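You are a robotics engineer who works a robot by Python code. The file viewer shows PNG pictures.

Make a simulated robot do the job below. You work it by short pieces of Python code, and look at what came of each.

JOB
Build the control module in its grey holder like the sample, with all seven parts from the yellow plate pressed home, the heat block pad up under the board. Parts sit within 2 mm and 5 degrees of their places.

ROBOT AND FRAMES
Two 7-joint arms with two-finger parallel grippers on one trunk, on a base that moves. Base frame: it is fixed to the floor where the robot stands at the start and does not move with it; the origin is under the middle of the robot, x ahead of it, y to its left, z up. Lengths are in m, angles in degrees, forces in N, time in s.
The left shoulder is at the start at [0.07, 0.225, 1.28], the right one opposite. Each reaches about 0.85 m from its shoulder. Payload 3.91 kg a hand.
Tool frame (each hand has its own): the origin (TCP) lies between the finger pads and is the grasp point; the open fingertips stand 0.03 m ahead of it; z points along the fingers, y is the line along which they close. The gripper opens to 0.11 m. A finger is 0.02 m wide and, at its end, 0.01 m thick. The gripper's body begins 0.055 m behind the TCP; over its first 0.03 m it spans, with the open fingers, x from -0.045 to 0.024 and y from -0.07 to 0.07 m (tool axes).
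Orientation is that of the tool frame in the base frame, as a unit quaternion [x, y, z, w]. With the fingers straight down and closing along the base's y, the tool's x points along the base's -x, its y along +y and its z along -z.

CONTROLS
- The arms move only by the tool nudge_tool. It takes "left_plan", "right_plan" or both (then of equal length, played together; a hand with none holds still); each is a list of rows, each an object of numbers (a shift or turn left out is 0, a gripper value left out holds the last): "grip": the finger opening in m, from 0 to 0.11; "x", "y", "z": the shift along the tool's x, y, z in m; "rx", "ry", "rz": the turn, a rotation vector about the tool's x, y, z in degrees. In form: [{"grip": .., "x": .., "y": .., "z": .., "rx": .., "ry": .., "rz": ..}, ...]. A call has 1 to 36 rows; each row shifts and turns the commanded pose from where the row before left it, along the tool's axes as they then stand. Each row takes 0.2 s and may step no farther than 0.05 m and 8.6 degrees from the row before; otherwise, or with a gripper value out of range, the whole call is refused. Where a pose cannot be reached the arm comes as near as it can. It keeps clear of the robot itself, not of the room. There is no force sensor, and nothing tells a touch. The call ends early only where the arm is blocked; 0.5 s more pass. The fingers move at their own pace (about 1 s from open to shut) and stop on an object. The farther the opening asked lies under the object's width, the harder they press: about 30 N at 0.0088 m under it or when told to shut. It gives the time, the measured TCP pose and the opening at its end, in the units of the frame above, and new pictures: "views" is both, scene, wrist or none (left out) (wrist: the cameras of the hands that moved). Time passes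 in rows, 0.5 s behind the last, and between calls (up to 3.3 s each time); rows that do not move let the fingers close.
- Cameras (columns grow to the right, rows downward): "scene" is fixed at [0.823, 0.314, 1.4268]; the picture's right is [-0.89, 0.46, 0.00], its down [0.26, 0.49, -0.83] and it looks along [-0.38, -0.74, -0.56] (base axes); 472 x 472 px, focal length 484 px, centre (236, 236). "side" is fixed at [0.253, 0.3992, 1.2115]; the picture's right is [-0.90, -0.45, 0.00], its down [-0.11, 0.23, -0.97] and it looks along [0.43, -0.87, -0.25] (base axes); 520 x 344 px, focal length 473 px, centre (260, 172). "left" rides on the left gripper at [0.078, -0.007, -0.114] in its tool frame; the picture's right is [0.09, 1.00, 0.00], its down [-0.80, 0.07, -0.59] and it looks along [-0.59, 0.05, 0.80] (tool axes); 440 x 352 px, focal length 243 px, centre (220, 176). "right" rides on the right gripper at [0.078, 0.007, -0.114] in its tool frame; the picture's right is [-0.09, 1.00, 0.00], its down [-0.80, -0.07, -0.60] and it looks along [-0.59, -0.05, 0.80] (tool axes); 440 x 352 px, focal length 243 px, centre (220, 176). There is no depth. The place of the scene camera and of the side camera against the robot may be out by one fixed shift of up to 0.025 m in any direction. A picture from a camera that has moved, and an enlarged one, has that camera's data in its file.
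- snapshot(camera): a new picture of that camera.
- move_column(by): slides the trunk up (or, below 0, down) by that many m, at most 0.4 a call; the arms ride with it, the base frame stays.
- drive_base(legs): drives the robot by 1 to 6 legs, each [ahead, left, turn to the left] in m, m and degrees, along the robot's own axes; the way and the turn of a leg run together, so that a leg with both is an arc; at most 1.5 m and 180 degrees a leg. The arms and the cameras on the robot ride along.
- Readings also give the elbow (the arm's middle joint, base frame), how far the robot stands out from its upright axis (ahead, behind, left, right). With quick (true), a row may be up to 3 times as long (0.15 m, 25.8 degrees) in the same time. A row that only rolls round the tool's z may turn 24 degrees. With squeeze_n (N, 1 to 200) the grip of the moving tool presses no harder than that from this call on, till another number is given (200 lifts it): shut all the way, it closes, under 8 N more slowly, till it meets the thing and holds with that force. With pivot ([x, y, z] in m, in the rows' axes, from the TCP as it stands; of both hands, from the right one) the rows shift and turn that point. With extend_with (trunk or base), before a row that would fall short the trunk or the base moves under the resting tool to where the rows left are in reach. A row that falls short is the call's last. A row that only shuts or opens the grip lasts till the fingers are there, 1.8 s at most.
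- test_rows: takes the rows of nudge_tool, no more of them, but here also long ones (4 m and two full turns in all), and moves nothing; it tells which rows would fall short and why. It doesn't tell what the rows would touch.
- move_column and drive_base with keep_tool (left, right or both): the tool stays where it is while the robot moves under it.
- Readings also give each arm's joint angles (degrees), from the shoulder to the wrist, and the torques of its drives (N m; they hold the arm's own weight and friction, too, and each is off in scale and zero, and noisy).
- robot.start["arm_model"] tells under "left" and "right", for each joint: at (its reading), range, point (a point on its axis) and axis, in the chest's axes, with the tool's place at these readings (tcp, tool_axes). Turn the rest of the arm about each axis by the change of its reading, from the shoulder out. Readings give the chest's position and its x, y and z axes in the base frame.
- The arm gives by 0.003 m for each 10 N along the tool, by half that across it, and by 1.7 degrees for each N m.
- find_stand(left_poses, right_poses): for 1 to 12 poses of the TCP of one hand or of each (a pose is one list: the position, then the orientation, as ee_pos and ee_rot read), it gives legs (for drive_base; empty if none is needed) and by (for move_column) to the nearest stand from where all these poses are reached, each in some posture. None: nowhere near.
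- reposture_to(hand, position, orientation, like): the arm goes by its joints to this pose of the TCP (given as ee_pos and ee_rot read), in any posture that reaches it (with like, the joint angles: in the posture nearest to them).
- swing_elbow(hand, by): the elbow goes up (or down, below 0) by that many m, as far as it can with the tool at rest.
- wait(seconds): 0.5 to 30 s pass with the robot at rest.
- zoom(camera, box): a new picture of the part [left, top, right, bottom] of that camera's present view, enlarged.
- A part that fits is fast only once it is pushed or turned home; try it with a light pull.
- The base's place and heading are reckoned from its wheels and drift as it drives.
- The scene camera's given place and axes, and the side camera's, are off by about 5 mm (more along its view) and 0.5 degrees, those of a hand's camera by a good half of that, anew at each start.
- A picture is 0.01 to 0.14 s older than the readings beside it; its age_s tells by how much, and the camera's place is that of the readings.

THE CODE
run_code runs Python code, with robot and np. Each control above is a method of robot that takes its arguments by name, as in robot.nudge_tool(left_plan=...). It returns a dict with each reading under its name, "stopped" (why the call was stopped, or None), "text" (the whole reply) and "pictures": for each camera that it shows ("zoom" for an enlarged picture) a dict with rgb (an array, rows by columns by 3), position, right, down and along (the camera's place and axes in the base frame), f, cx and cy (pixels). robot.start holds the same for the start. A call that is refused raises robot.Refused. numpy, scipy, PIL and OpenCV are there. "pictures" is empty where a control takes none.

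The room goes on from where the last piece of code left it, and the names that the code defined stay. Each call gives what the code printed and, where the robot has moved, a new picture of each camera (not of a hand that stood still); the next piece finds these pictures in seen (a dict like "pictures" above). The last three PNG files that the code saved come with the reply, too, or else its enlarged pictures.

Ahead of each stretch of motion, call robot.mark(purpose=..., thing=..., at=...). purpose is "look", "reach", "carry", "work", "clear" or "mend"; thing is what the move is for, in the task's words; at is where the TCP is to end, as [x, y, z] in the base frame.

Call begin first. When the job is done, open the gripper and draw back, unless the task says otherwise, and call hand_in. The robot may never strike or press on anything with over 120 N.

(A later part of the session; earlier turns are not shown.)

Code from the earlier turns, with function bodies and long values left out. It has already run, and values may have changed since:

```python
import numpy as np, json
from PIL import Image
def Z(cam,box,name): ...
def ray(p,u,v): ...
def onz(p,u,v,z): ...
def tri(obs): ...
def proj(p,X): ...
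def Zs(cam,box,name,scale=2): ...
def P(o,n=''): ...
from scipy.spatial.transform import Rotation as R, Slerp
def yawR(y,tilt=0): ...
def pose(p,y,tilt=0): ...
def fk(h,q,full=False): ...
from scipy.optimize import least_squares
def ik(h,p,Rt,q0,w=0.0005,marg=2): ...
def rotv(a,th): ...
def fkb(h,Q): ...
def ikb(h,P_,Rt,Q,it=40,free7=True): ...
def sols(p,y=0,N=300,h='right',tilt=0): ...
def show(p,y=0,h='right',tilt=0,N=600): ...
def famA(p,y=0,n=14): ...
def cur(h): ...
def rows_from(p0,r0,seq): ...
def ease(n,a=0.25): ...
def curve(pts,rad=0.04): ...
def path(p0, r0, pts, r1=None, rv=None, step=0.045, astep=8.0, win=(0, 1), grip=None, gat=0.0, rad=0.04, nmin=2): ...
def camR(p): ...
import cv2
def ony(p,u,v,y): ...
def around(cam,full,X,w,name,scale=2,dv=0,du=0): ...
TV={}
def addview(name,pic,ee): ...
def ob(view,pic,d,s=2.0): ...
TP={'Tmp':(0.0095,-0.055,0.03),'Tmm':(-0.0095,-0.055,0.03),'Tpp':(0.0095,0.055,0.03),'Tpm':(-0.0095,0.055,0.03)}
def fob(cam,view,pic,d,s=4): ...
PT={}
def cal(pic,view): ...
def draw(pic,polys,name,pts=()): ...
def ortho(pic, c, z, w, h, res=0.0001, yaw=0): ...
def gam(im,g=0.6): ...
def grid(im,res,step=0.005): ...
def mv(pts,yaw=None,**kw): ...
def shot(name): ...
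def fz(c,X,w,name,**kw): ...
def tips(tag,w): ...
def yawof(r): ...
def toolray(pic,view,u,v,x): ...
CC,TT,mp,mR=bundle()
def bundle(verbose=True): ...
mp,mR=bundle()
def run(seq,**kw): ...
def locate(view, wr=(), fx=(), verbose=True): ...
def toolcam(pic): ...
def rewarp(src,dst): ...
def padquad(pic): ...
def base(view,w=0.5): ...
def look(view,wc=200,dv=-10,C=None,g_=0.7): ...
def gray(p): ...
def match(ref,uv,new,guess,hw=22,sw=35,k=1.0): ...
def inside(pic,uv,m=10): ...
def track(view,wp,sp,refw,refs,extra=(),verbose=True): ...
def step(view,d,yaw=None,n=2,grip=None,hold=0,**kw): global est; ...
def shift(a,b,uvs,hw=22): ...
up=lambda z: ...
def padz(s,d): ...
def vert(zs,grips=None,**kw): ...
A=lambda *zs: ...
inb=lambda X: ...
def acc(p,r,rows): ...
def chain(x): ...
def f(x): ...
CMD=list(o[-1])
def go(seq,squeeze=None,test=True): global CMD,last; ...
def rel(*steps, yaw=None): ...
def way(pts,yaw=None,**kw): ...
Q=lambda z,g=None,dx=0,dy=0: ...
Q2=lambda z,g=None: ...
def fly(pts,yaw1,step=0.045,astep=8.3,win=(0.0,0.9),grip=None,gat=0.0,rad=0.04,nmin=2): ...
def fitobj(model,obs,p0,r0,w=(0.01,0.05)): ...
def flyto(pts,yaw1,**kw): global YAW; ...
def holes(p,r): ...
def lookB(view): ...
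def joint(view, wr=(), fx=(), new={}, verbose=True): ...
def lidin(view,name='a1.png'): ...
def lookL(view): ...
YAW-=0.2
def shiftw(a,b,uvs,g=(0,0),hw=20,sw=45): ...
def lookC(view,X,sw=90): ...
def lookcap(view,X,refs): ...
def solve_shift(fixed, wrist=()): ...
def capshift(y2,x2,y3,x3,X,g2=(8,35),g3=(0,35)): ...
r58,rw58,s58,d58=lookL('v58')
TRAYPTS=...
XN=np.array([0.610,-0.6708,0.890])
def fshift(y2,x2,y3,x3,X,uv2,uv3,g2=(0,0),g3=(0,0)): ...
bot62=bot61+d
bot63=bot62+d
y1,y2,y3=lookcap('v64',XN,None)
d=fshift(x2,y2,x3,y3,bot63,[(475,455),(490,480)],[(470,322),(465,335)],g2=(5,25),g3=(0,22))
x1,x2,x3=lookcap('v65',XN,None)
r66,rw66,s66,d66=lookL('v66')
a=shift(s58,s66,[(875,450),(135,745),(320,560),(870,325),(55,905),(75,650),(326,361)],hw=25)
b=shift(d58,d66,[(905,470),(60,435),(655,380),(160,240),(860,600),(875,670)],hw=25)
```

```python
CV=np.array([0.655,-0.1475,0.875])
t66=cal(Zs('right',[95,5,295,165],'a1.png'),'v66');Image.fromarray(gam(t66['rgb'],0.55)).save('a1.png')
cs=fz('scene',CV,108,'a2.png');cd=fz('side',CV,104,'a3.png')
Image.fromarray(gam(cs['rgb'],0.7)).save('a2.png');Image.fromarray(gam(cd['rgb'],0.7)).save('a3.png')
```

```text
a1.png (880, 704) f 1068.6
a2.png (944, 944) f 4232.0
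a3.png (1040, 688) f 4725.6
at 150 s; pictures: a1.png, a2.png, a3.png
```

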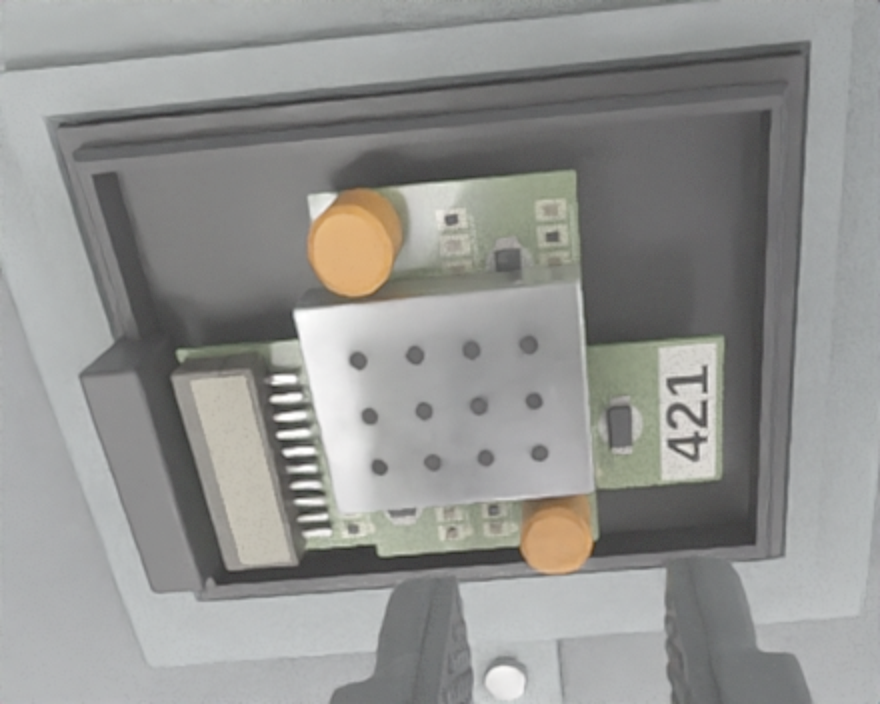

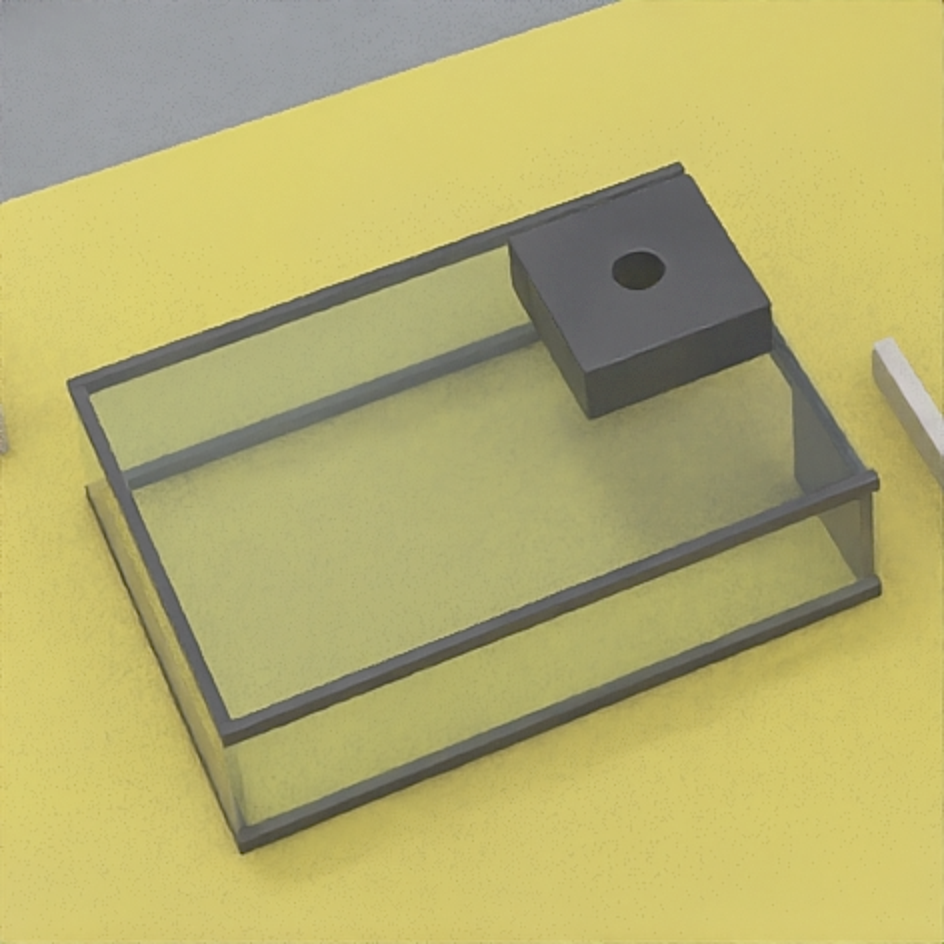

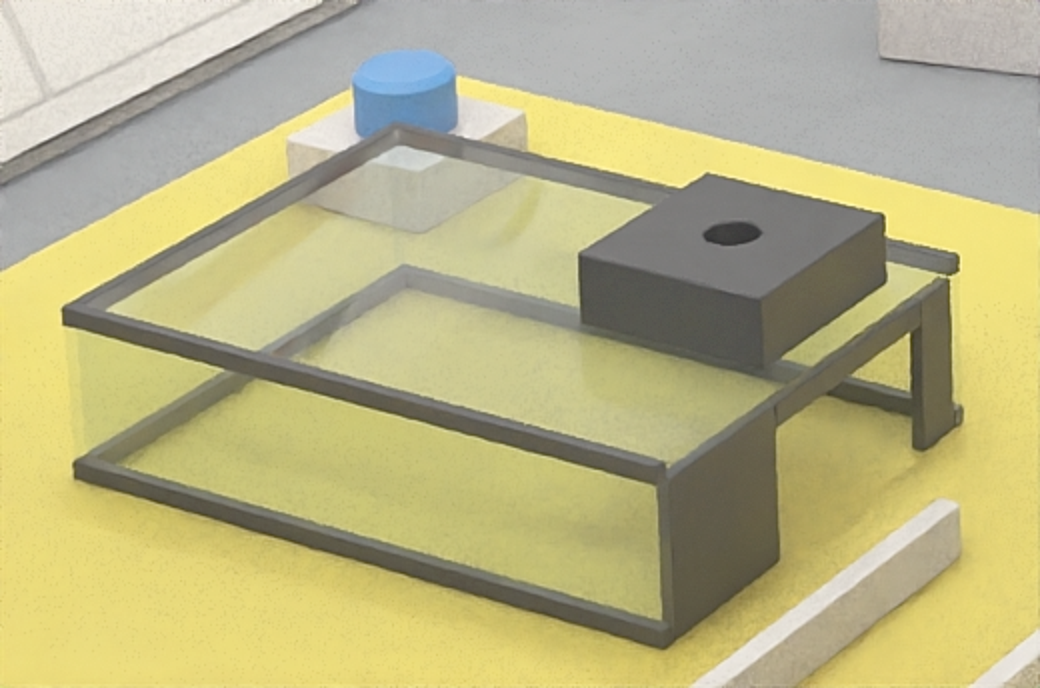

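```python
for n,a,b in [('cvA',(224,736),(63,308)),('cvB',(67,381),(397,123)),('cvC',(681,162),(959,255)),('cvD',(879,478),(664,467)),('cbA',(241,852),(74,477)),('cbD',(880,594),(667,647)),
              ('bossA',(583,372),(580,252)),('bossB',(770,305),(762,298)),('bossC',(690,174),(884,213)),('bossD',(509,239),(707,173)),('boss',(638,270),(732,233))]:
    PT[n]=P([(cs,*a),(cd,*b)],n)
print('notch', onz(cd,779,560,0.858),onz(cd,922,449,0.858),onz(cd,962,424,0.858))
cc=np.mean([PT[n] for n in ('cvA','cvB','cvC','cvD')],0);e=(PT['cvA']+PT['cvB']-PT['cvC']-PT['cvD'])/2;g_=(PT['cvA']+PT['cvD']-PT['cvC']-PT['cvB'])/2
print('centre',cc,'len',np.linalg.norm(e),np.degrees(np.arctan2(e[1],e[0])),'wid',np.linalg.norm(g_),np.degrees(np.arctan2(g_[1],g_[0]))-90)
e=PT['bossA']+PT['bossD']-PT['bossB']-PT['bossC'];print(np.degrees(np.arctan2(e[1],e[0])))
# tray
dT=solve_shift([(s58,PT['tN'],(-1.2,-1.9)),(d58,PT['tN'],(1.4,-0.7))]);dT[2]=0
for n in TRAYPTS: PT[n]=np.array(PT[n])+dT
wr={'Imm':(809,42),'Ipm':(45,117),'Imp':(784,556),'gB':(576,170),'gC':(307,194),'tab1':(723,336),'tab2':(721,479),'m_pm':(358,360),'m_pp':(379,467),'m_mm':(529,344),'m_mp':(540,453),'Qpm':(82,378),'Qpp':(152,590)}
p,r=locate('v66',[(t66,wr)],[])
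t66=cal(t66,'v66')
for n,uv,z in [('ledge pm',(62,128),0.8665),('ledge mm',(803,56),0.8665),('rim in pm',(93,174),0.875),('rim in mm',(770,111),0.875),('rim in mp',(755,545),0.875),('rim out mm',(787,93),0.873),('rim out pm',(75,160),0.873),('rim out mp',(768,560),0.875)]:
    print(n,onz(t66,*uv,z))
```

```text
cvA [ 0.7114 -0.109   0.8858] [0. 0.]
cvB [ 0.7094 -0.1888  0.8855] [0.1 0.1]
cvC [ 0.5983 -0.1853  0.8858] [0. 0.]
cvD [ 0.6003 -0.1067  0.8854] [0.3 0.3]
cbA [ 0.7116 -0.109   0.8576] [0.2 0.2]
cbD [ 0.6007 -0.1064  0.8572] [0.1 0.1]
bossA [ 0.6372 -0.1396  0.8974] [0.1 0.1]
bossB [ 0.6039 -0.1383  0.8973] [0.2 0.2]
bossC [ 0.6029 -0.171   0.8978] [0.1 0.1]
bossD [ 0.6361 -0.1721  0.8975] [0.1 0.1]
boss [ 0.6201 -0.1551  0.8977] [0. 0.]
notch [ 0.5994 -0.1339  0.858 ] [ 0.5986 -0.1733  0.858 ] [ 0.5973 -0.1833  0.858 ]
centre [ 0.6548 -0.1474  0.8856] len 0.11105455636246331 -1.5014840785883254 wid 0.07921029011421332 -1.439278530376356
-2.0804770443850473
shift mm [ 0.   -0.48 -0.03] res [-0.   0.2  0.1 -0.2]
v66 TCP [ 0.6088 -0.6665  0.9383] yaw 87.52 z [ 0.0021 -0.0008 -1.    ] res [ 0.3  0.8  0.2  0.7 -0.   1.4 -0.4 -0.9  0.2  0.  -0.1  0.3  0.3 -0.6  0.3 -0.   0.1 -0.1 -0.1 -0.1 -0.3 -0.  -0.8 -1.1  0.4 -0.   0.1  0.6 -0.   0.5  0.2
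 -0.6] sd mm [0.23 0.24 0.46]
ledge pm [ 0.6768 -0.7376  0.8665]
ledge mm [ 0.5658 -0.7325  0.8665]
rim in pm [ 0.6712 -0.7319  0.875 ]
rim in mm [ 0.572  -0.7271  0.875 ]
rim in mp [ 0.5752 -0.6595  0.875 ]
rim out mm [ 0.5693 -0.7288  0.873 ]
rim out pm [ 0.6739 -0.7338  0.873 ]
rim out mp [ 0.5729 -0.6562  0.875 ]
at 150 s; pictures: none, as the robot has not moved
```

```python
TC=np.array([0.6231,-0.6957,0.8665]);TYAW=-2.65
robot.mark(purpose='reach',thing='clear cover',at=[0.6548,-0.1474,0.900])
flyto([(0.612,-0.64,0.968),(0.6548,-0.165,0.968),(0.6548,-0.1474,0.94),(0.6548,-0.1474,0.901)],178.4,grip=0.098,win=(0.03,0.8),tail=[(0,0,0)])
w=shot('v67');r67=cal(Zs('right',[70,20,370,260],'a1.png'),'v67')
s67=fz('scene',CV+[0,0,0.03],150,'a2.png');d67=fz('side',CV+[0,0,0.02],130,'a3.png')
```

```text
rows 18 t 154.0 stopped None cmd [ 0.6548 -0.1474  0.901 ] read-cmd mm [ 2.6 -2.3  1.8] rot [ 0.12  0.11 -0.23] grip 0.0982
  q [84.7, 19.3, -116.2, 89.3, -61.8, -4.8, -18.1] tq [17.21, -0.33, 7.47, 0.76, 0.02, -0.2, -0.15]
a1.png (880, 704) f 712.4
a2.png (944, 944) f 3047.2
a3.png (1040, 688) f 3780.6
at 154 s; pictures: scene, right, side, a1.png, a2.png, a3.png
```

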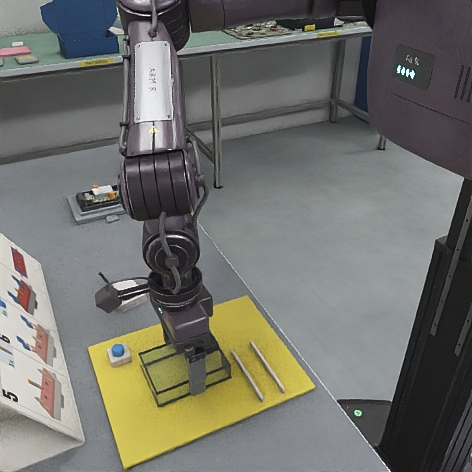

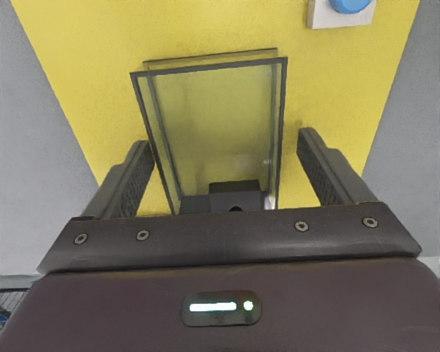

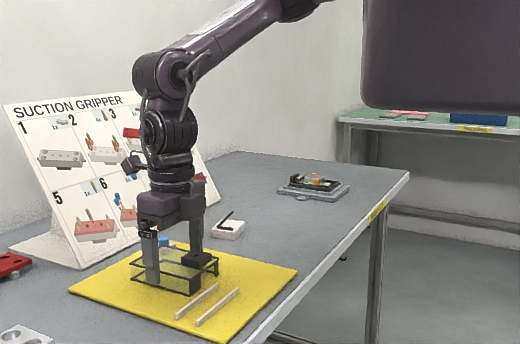

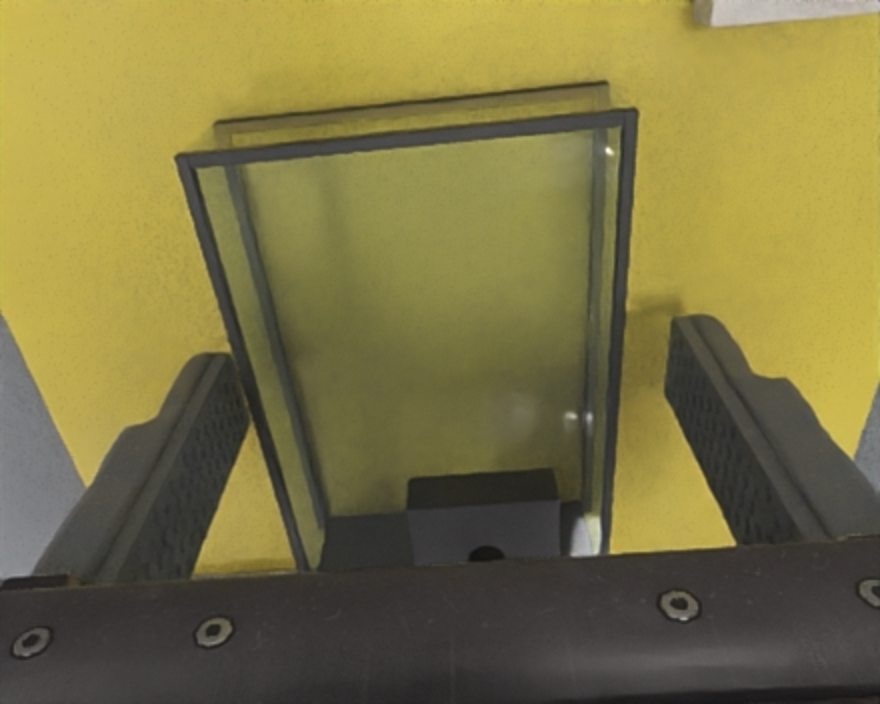

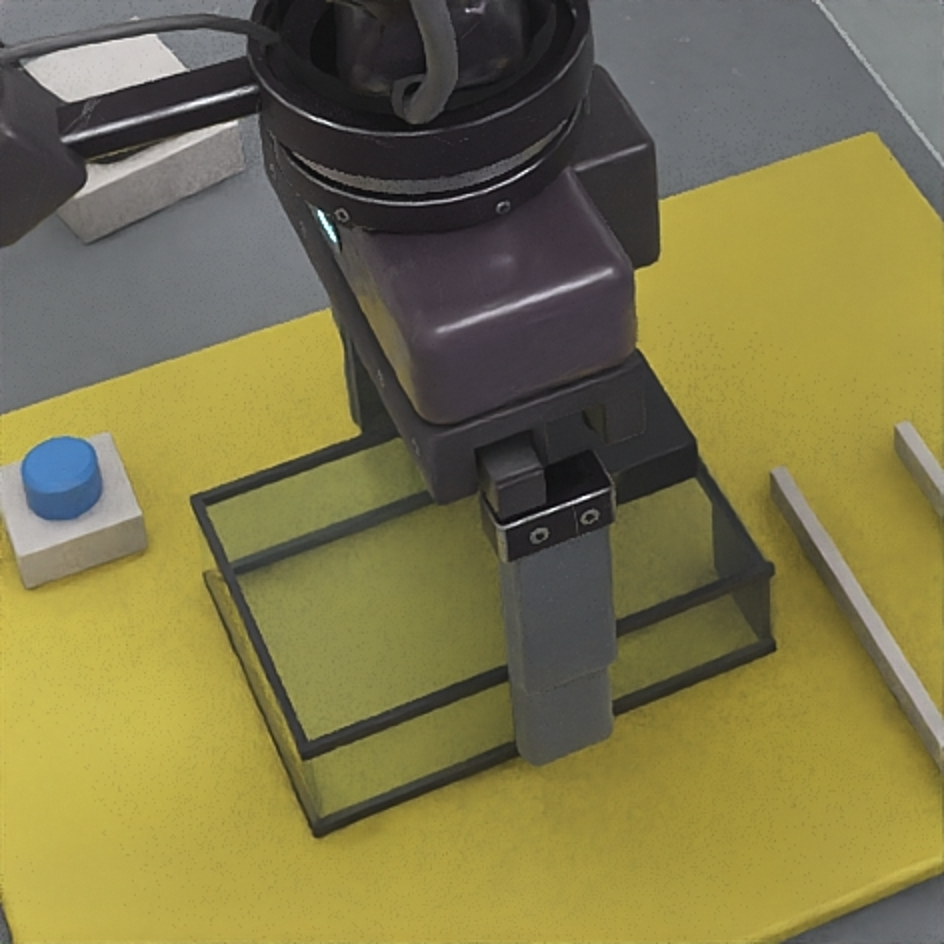

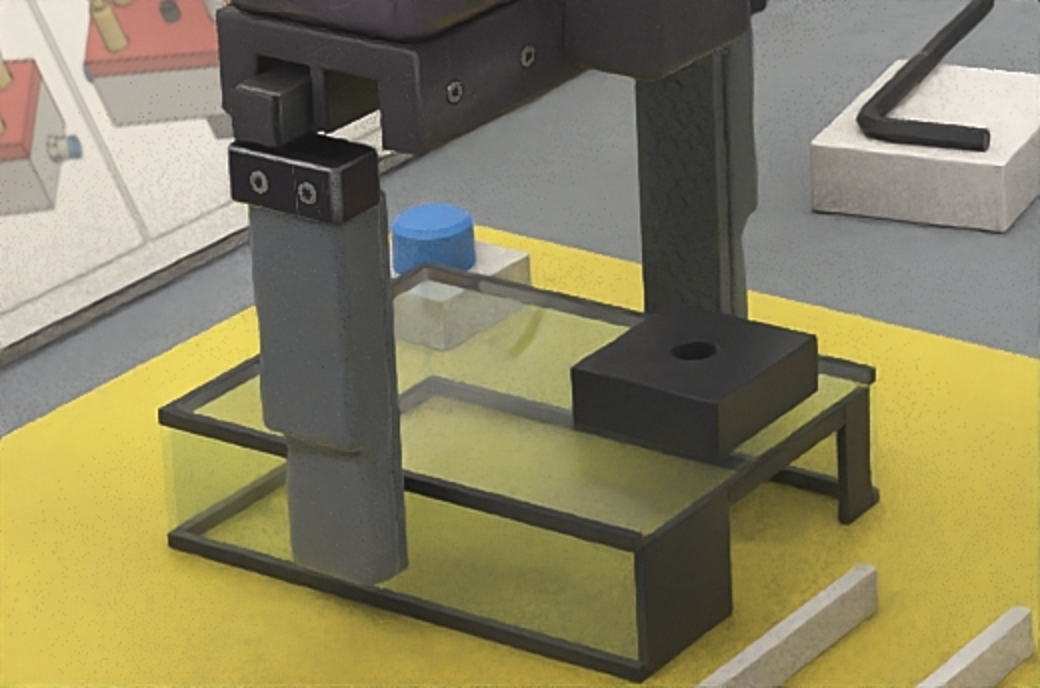

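```python
p,r=locate('v67',[(r67,{'cvA':(176,156),'cvB':(638,109),'cbA':(214,123),'bossA':(408,509),'bossD':(559,500)})],[(d67,{'Ua':(455,92),'Ub':(528,56)})])
print('cover centre in tool',r.inv().apply(cc-p)*1000,'true-cmd',(p-CMD[0])*1000)
```

```text
v67 TCP [ 0.6555 -0.1513  0.9015] yaw 178.06 z [-0.002   0.0019 -1.    ] res [-1.   0.5  0.9  0.1  0.3 -0.9  0.1  0.2 -0.1  0.1 -0.  -0.2 -0.1 -0.2  0.1 -0.8 -0.1 -0.2 -0.5 -0.2] sd mm [0.19 0.2  0.25]
cover centre in tool [-0.7341 -3.8409 15.9011] true-cmd [ 0.6811 -3.9361  0.5199]
at 154 s; pictures: none, as the robot has not moved
```

```python
go(rel((-0.4,3.0,-1.2,0.086),(-0.4,3.0,-1.2),(-0.4,3.0,-1.2,0.0),(-0.4,3.0,-1.2),yaw=0.2));YAW+=0.2
robot.mark(purpose='carry',thing='clear cover',at=[0.6231,-0.6957,0.909])
go(rel((0,0,4),(0,0,14),(0,0,28)))
w=shot('v68');r68=cal(Zs('right',[70,20,370,260],'a1.png'),'v68')
s68=fz('scene',CV+[0,0,0.05],150,'a2.png');d68=fz('side',CV+[0,0,0.045],130,'a3.png')
```

```text
rows 4 t 155.6 stopped None cmd [ 0.6544 -0.1444  0.8998] read-cmd mm [ 0.3 -2.1  1.4] rot [-0.23 -0.11  0.02] grip 0.0793
  q [84.8, 18.0, -116.9, 88.5, -61.4, -4.6, -17.9] tq [16.59, -1.03, 7.61, 0.48, -0.09, -0.12, -0.1]
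rows 3 t 156.6 stopped None cmd [ 0.6544 -0.1444  0.9278] read-cmd mm [ 0.6 -3.   0.1] rot [-0.23 -0.23  0.02] grip 0.0792
  q [87.4, 19.5, -115.0, 91.8, -64.2, -3.6, -16.4] tq [17.0, -1.51, 7.67, -0.23, -0.21, -0.04, -0.17]
a1.png (880, 704) f 712.4
a2.png (944, 944) f 3047.2
a3.png (1040, 688) f 3780.6
at 157 s; pictures: scene, right, side, a1.png, a2.png, a3.png
```

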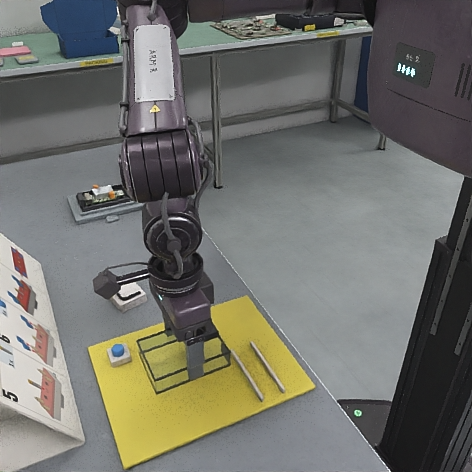

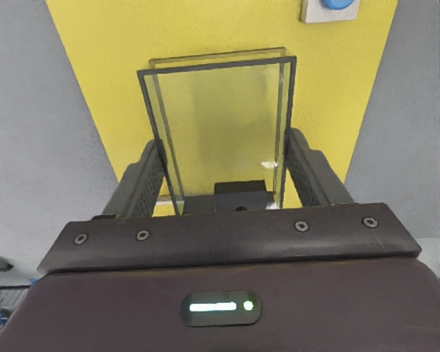

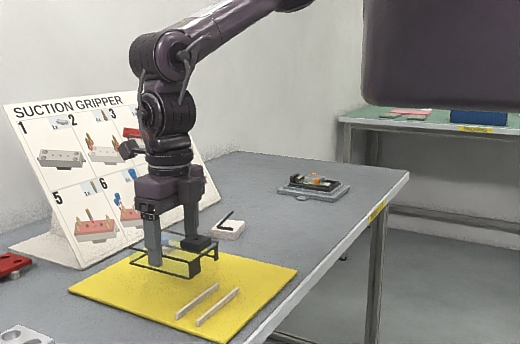

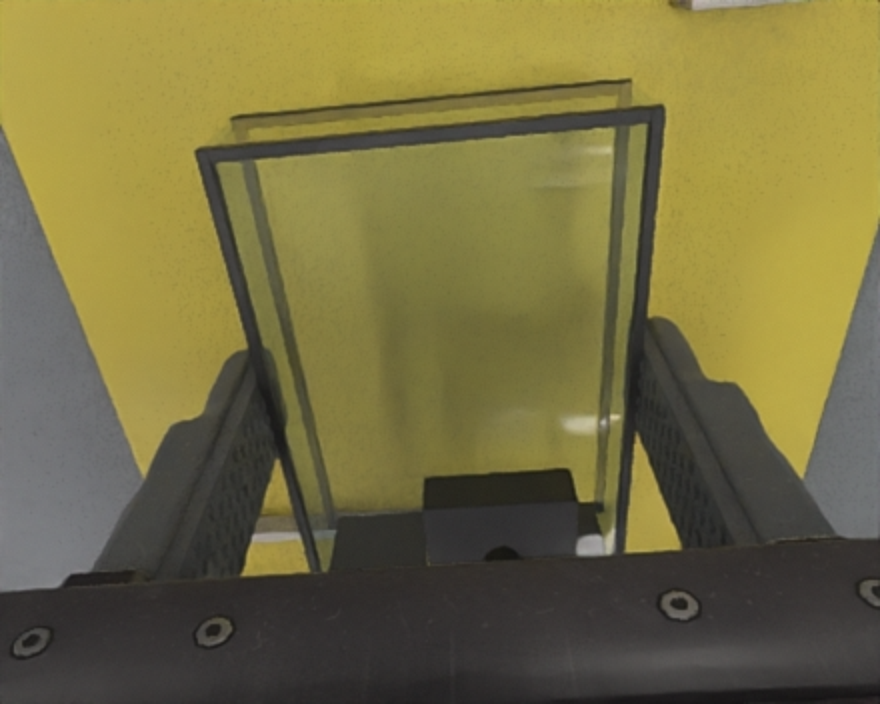

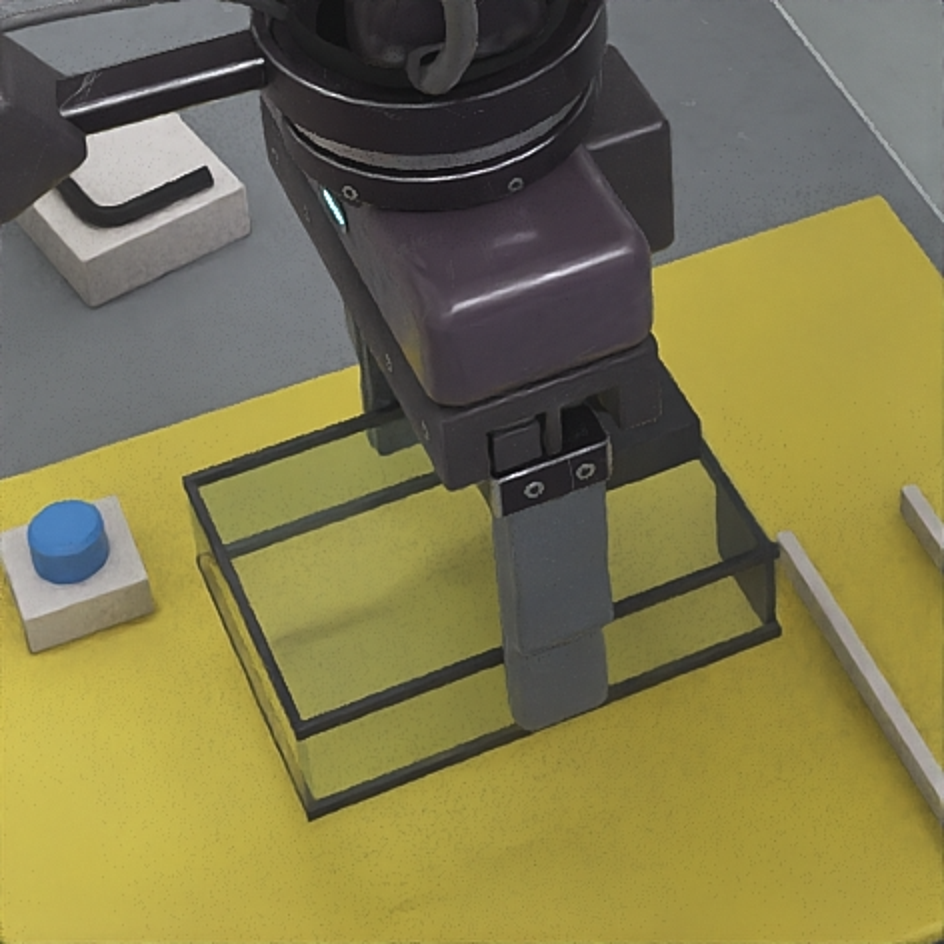

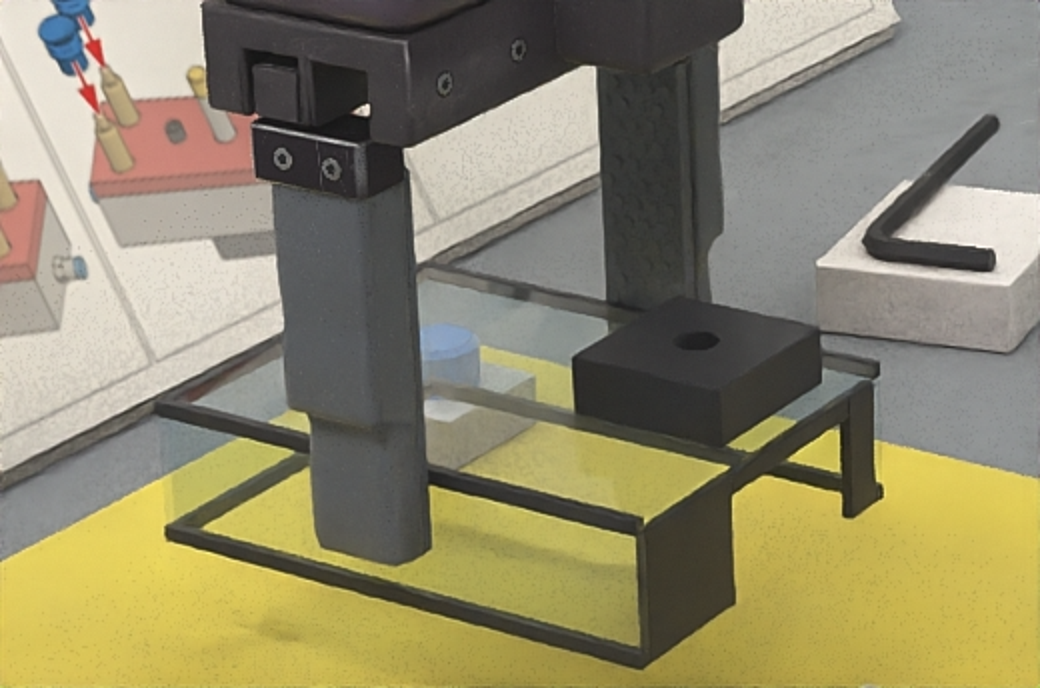

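```python
# cover model: origin at the centre of its bottom, x toward the notch end (as it will lie in the holder)
Rc0=R.from_euler('z',178.45,degrees=True);c0=np.array([0.65485,-0.1474,0.8576])
CM={n:Rc0.inv().apply(PT[n]-c0) for n in ('cvA','cvB','cvC','cvD','cbA','cbD','bossA','bossB','bossC','bossD','boss')}
for n in CM: print(n,np.round(CM[n]*1000,1))
L,W,H=0.0555,0.0395,0.028
CM.update(cvA=np.array([-L,-W,H]),cvB=np.array([-L,W,H]),cvC=np.array([L,W,H]),cvD=np.array([L,-W,H]),cbA=np.array([-L,-W,0]),cbB=np.array([-L,W,0]),cbC=np.array([L,W,0]),cbD=np.array([L,-W,0]))
def fitcover(view,wr,fx,cw,cf,x0):
    # wr/fx as in locate; cw: hand-camera sights of cover points; cf: fixed-camera sights; x0=(pos,rot) of the cover in the tool
    p0,r0=TV[view]
    def f(x):
        p=p0+x[:3];r=R.from_rotvec(x[3:6])*r0;Cp=p+r.apply(mp);CR=(r*mR).as_matrix();res=[]
        q=x0[0]+x[6:9];rq=R.from_rotvec(x[9:12])*x0[1]
        def w_(pic,X,u,v):
            c=(X-Cp)@CR;sg=np.hypot(1.5,0.0003/c[2]*pic['f']);return [(pic['cx']+pic['f']*c[0]/c[2]-u)/sg,(pic['cy']+pic['f']*c[1]/c[2]-v)/sg]
        for pic,d in wr:
            for n,(u,v) in d.items(): res+=w_(pic,PT[n],u,v)
        for pic,d in fx:
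            for n,(u,v) in d.items(): res+=list((proj(pic,p+r.apply(TP[n]))-(u,v))/1.5)
        for pic,d in cw:
            for n,(u,v) in d.items(): res+=w_(pic,p+r.apply(q+rq.apply(CM[n])),u,v)
        for pic,d in cf:
            for n,(u,v) in d.items(): res+=list((proj(pic,p+r.apply(q+rq.apply(CM[n])))-(u,v))/2)
        return np.r_[res,x/np.r_[[0.002]*3,[0.004]*3,[0.002]*3,[0.02]*3]]
    s=least_squares(f,np.zeros(12),x_scale=0.001,loss='soft_l1',f_scale=2);x=s.x
    p=p0+x[:3];r=R.from_rotvec(x[3:6])*r0;TT[view]=(p,r);CC[view]=(p+r.apply(mp),(r*mR).as_matrix())
    q=x0[0]+x[6:9];rq=R.from_rotvec(x[9:12])*x0[1]
    print('TCP',p,'yaw %.2f'%yawof(r),'z',r.apply([0,0,1]),'true-cmd',np.round((p-CMD[0])*1000,1));print('res',np.round(s.fun,1))
    print('cover in tool mm',np.round(q*1000,1),'rot',np.round(np.degrees((rq*Rct.inv()).as_rotvec()),2))
    Pw=p+r.apply(q);Rw=r*rq;print('cover world',Pw,'ypr',np.round(Rw.as_euler('zyx',degrees=True),2))
    return (q,rq),(Pw,Rw)
Rct=yawR(0).inv()
ch,cw=fitcover('v68',[],[(d68,{'Ua':(445,84),'Ub':(518,49)})],
  [(r68,{'cvA':(196,150),'cvB':(664,105),'cbA':(231,118),'cbB':(631,79),'bossA':(424,511),'bossD':(577,502)})],
  [(s68,{'cvB':(183,477),'cvA':(297,728),'cbA':(309,821),'cbD':(781,632),'cvD':(779,546)}),(d68,{'cvA':(155,399),'cbA':(165,539),'cbD':(644,668),'cvD':(641,522),'cvC':(879,364),'bossA':(573,353),'bossB':(720,389),'bossC':(820,327),'bossD':(679,296),'boss':(697,341)})],
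  (np.array([0,0,0.0425]),Rct))
```

```text
cvA [-55.4 -39.9  28.2]
cvB [-55.6  39.9  27.9]
cvC [55.5 39.4 28.2]
cvD [ 55.6 -39.2  27.8]
cbA [-55.6 -39.9  -0. ]
cbD [ 55.2 -39.5  -0.4]
bossA [17.9 -7.4 39.8]
bossB [51.2 -7.7 39.7]
bossC [51.3 25.  40.2]
bossD [18.1 25.2 39.9]
boss [34.5  8.7 40.1]
TCP [ 0.6548 -0.1475  0.9271] yaw 178.52 z [ 0.0011 -0.0024 -1.    ] true-cmd [ 0.4 -3.1 -0.7]
res [-0.  -0.3  0.4  0.5 -0.4  0.9  0.4  0.9  0.8 -0.6 -1.3 -0.4  0.6 -0.3  0.1 -0.5 -0.1  0.5 -0.2  1.1  0.3 -1.4  0.1  0.3  0.5 -0.   0.8  0.4  0.6 -1.6  0.2
 -0.8 -0.9 -0.1  0.4 -0.3  0.2  1.   0.2  0.8 -0.5 -0.3 -1.5 -0.  -0.1 -0.2  0.4 -0.2 -0.4  0.1  0.1  0.2 -0.  -0.1  0.1  0.2  0.2 -0.1]
cover in tool mm [-0.  -0.2 42.6] rot [ 0.21  0.27 -0.12]
cover world [ 0.6548 -0.1474  0.8845] ypr [178.64  -0.34   0.06]
at 157 s; pictures: none, as the robot has not moved
```

```python
x,y=CMD[0][:2]
flyto([(x,y,0.955),(x-0.004,y-0.05,0.975),(0.6225,-0.675,0.972),(0.6225,-0.6945,0.955),(0.6225,-0.6945,0.9355)],-2.75,win=(0.06,0.9),tail=[(0,0,0)])
def lookV(view,dz=0.02):
    w=shot(view);a=cal(Zs('right',[70,20,370,260],'a1.png'),view)
    b=fz('scene',TC+[0,0,dz],72,'a2.png');c=fz('side',TC+[0,0,dz],70,'a3.png')
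    for q,n in ((a,'a1'),(b,'a2'),(c,'a3')): Image.fromarray(gam(q['rgb'],0.65)).save(n+'.png')
    return a,b,c
r69,s69,d69=lookV('v69',0.025)
```

```text
rows 32 t 163.7 stopped None cmd [ 0.6225 -0.6945  0.9355] read-cmd mm [-0.7 -0.3  0.5] rot [ 0.23 -0.12  0.  ] grip 0.0792
  q [78.9, 73.3, -106.5, 59.0, -64.5, 11.1, 81.5] tq [11.54, 2.84, 6.75, -1.64, -0.08, -0.01, -0.19]
a1.png (880, 704) f 712.4
a2.png (944, 944) f 6348.2
a3.png (1040, 688) f 7021.0
at 164 s; pictures: scene, right, side, a1.png, a2.png, a3.png
```

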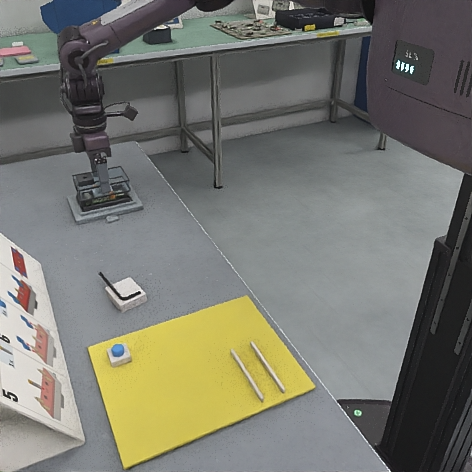

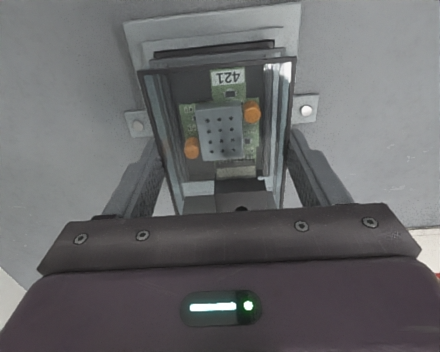

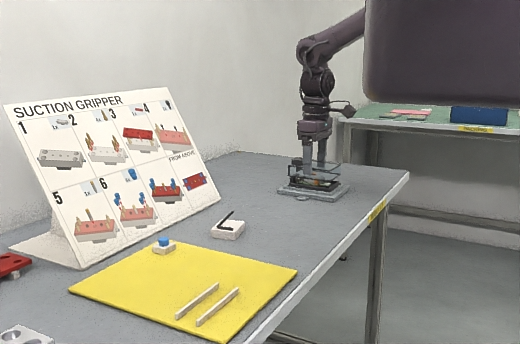

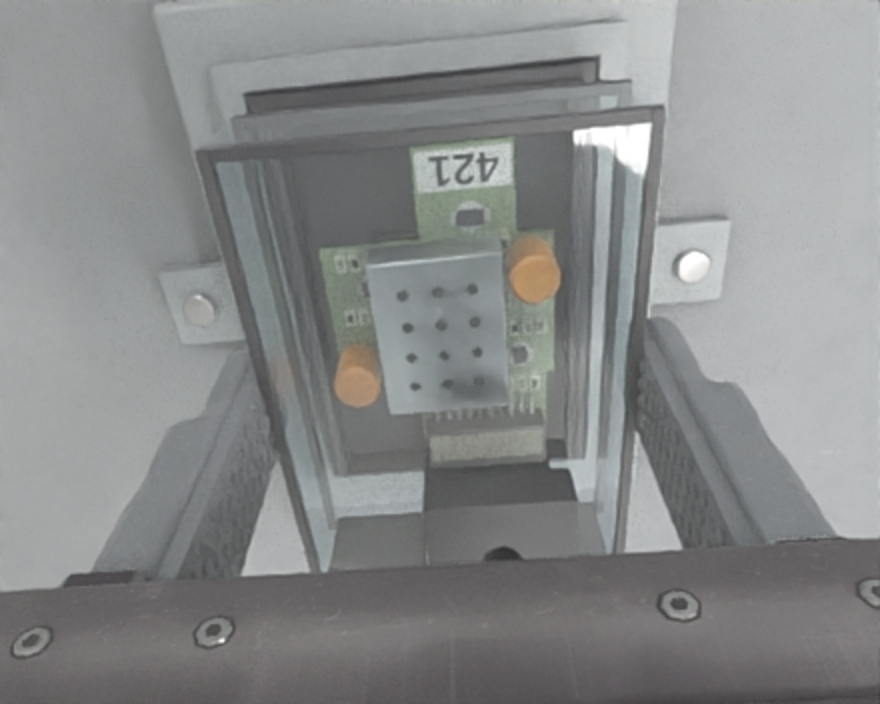

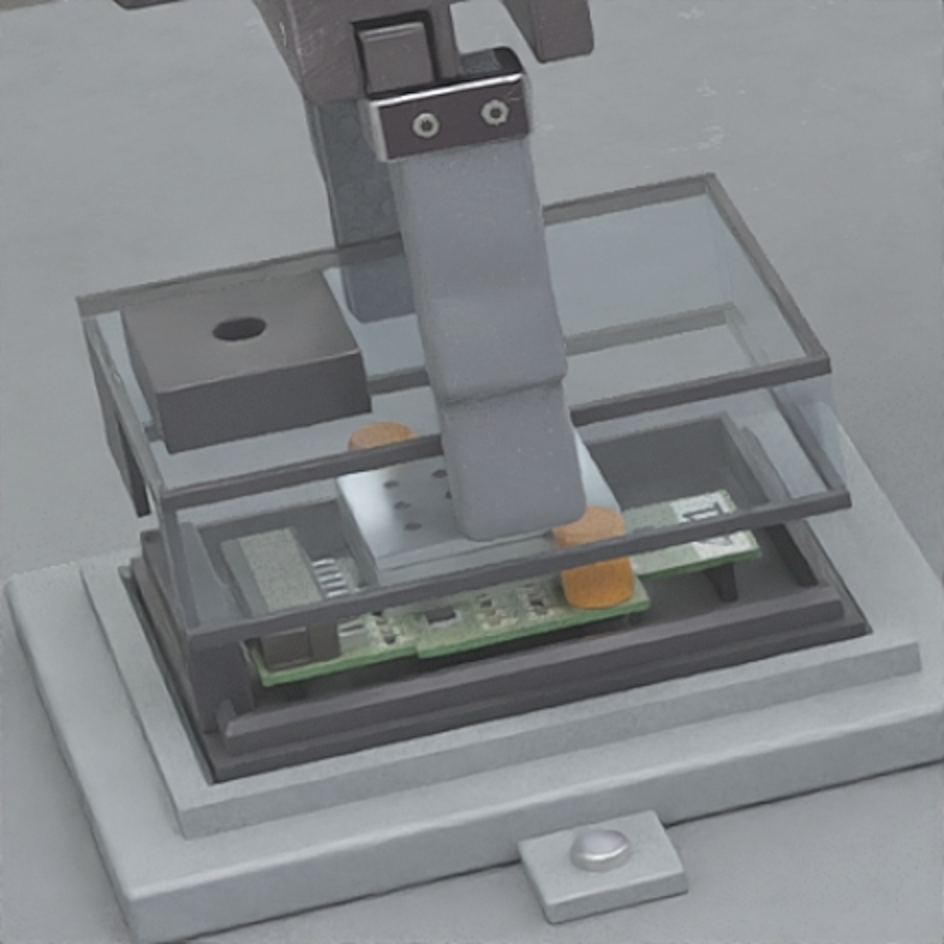

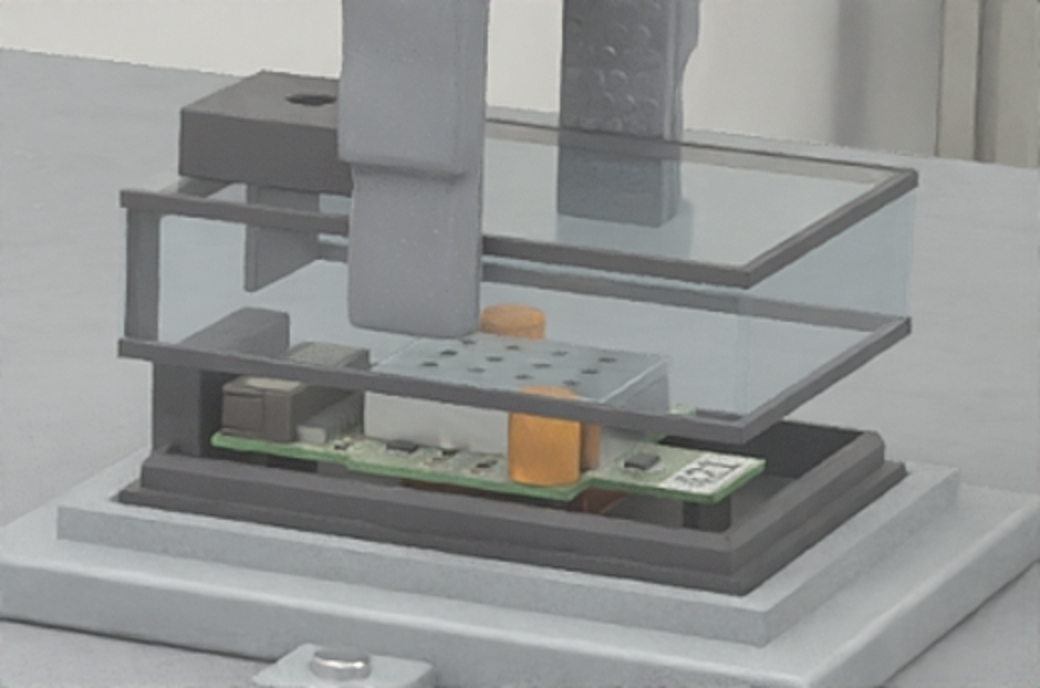

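```python
cwp={'cvA':(196,150),'cvB':(664,105),'cbA':(231,118),'cbB':(631,79),'bossA':(424,511),'bossD':(577,502)}
ch,cw=fitcover('v69',[(r69,{'Imm':(246,93),'Imp':(600,56),'scrF':(199,310),'scrN':(692,266),'m_mm':(403,296),'m_mp':(472,289),'m_pm':(415,386),'m_pp':(479,382),'tab1':(411,147),'tab2':(513,139),'gB':(321,250),'gA':(554,230)})],[],
  [(r69,cwp)],
  [(s69,{'cvD':(77,297),'cvA':(713,173),'cvB':(830,358),'cvC':(163,494),'cbB':(851,504),'cbC':(188,645),'boss':(240,328),'bossC':(157,391),'bossD':(359,351),'bossA':(320,270),'bossB':(121,307)}),
   (d69,{'cvC':(120,192),'cbC':(118,355),'cvB':(747,273),'cbB':(742,443),'cvA':(917,170),'cbA':(911,331),'bossC':(180,111),'bossB':(262,70)})],ch)
print('cover - tray mm',(cw[0]-TC)*1000)
Rt=R.from_euler('z',TYAW,degrees=True)
for n in ('cbA','cbB','cbC','cbD'): print(n,proj(s69,TC+Rt.apply(CM[n])),proj(d69,TC+Rt.apply(CM[n])),proj(cal(r69,'v69'),TC+Rt.apply(CM[n])))
def overlay(pic,segs,name,g=0.65):
    im=gam(pic['rgb'],g).copy()
    for a,b,c in segs:
        A,B=proj(pic,a),proj(pic,b);cv2.line(im,tuple(np.round((A-0.5)*16).astype(int)),tuple(np.round((B-0.5)*16).astype(int)),c,1,cv2.LINE_AA,4)
    Image.fromarray(im).save(name)
def rect(c,Rr,l,w,z,col):
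    Q=[c+Rr.apply([a*l,b*w,z]) for a,b in ((1,1),(1,-1),(-1,-1),(-1,1))];return [(Q[i],Q[(i+1)%4],col) for i in range(4)]
segs=rect(TC,Rt,L,W,0,(255,0,0))+rect(TC,Rt,L-0.0032,W-0.0032,0.0065,(0,255,0))+rect(cw[0],cw[1],L,W,0,(0,0,255))
overlay(s69,segs,'a2.png');overlay(d69,segs,'a3.png');overlay(cal(r69,'v69'),segs,'a1.png')
```

```text
TCP [ 0.6228 -0.6933  0.9356] yaw -2.88 z [-0.0009  0.0001 -1.    ] true-cmd [0.3 1.2 0.1]
res [-1.2  0.1  0.9 -0.1 -0.7  1.1  1.6  1.  -0.1 -0.3  0.1  0.1  0.2  0.5  0.1 -0.2 -0.6  0.5 -0.2 -0.9 -2.   0.1 -0.1 -0.9  0.5  0.3  0.4  1.   1.7 -0.6 -1.2
  0.2  0.6 -0.8 -0.  -0.8 -0.3  0.4 -0.5 -0.2 -1.2  0.6 -1.5  2.2 -1.   0.2  2.   1.   0.2 -0.4 -0.6 -1.1  0.5 -0.6  1.  -0.4  0.3  0.8  0.8  0.2  0.6 -0.6
  0.7  0.4 -0.  -0.5 -0.7 -0.2 -1.2 -1.   1.4 -2.3  1.2  0.4  0.2  0.6 -0.1 -0.6 -0.1  0.2 -0.1  0.   0.2 -0.  -0.3  0.1]
cover in tool mm [-0.3 -0.1 43. ] rot [ 0.17 -0.07  0.02]
cover world [ 0.623  -0.6934  0.8926] ypr [-2.9  -0.01 -0.17]
cover - tray mm [-0.0723  2.2911 26.0663]
cbA [748.4344 435.4081] [904.8348 472.6506] [250.4958  95.9935]
cbB [864.3154 628.9623] [741.3701 592.1206] [592.7327  61.5577]
cbC [218.6802 775.3171] [122.0794 498.8201] [579.7219 455.2123]
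cbD [132.6801 567.3817] [311.866  389.2212] [334.7783 472.7705]
at 164 s; pictures: a2.png, a3.png, a1.png
```

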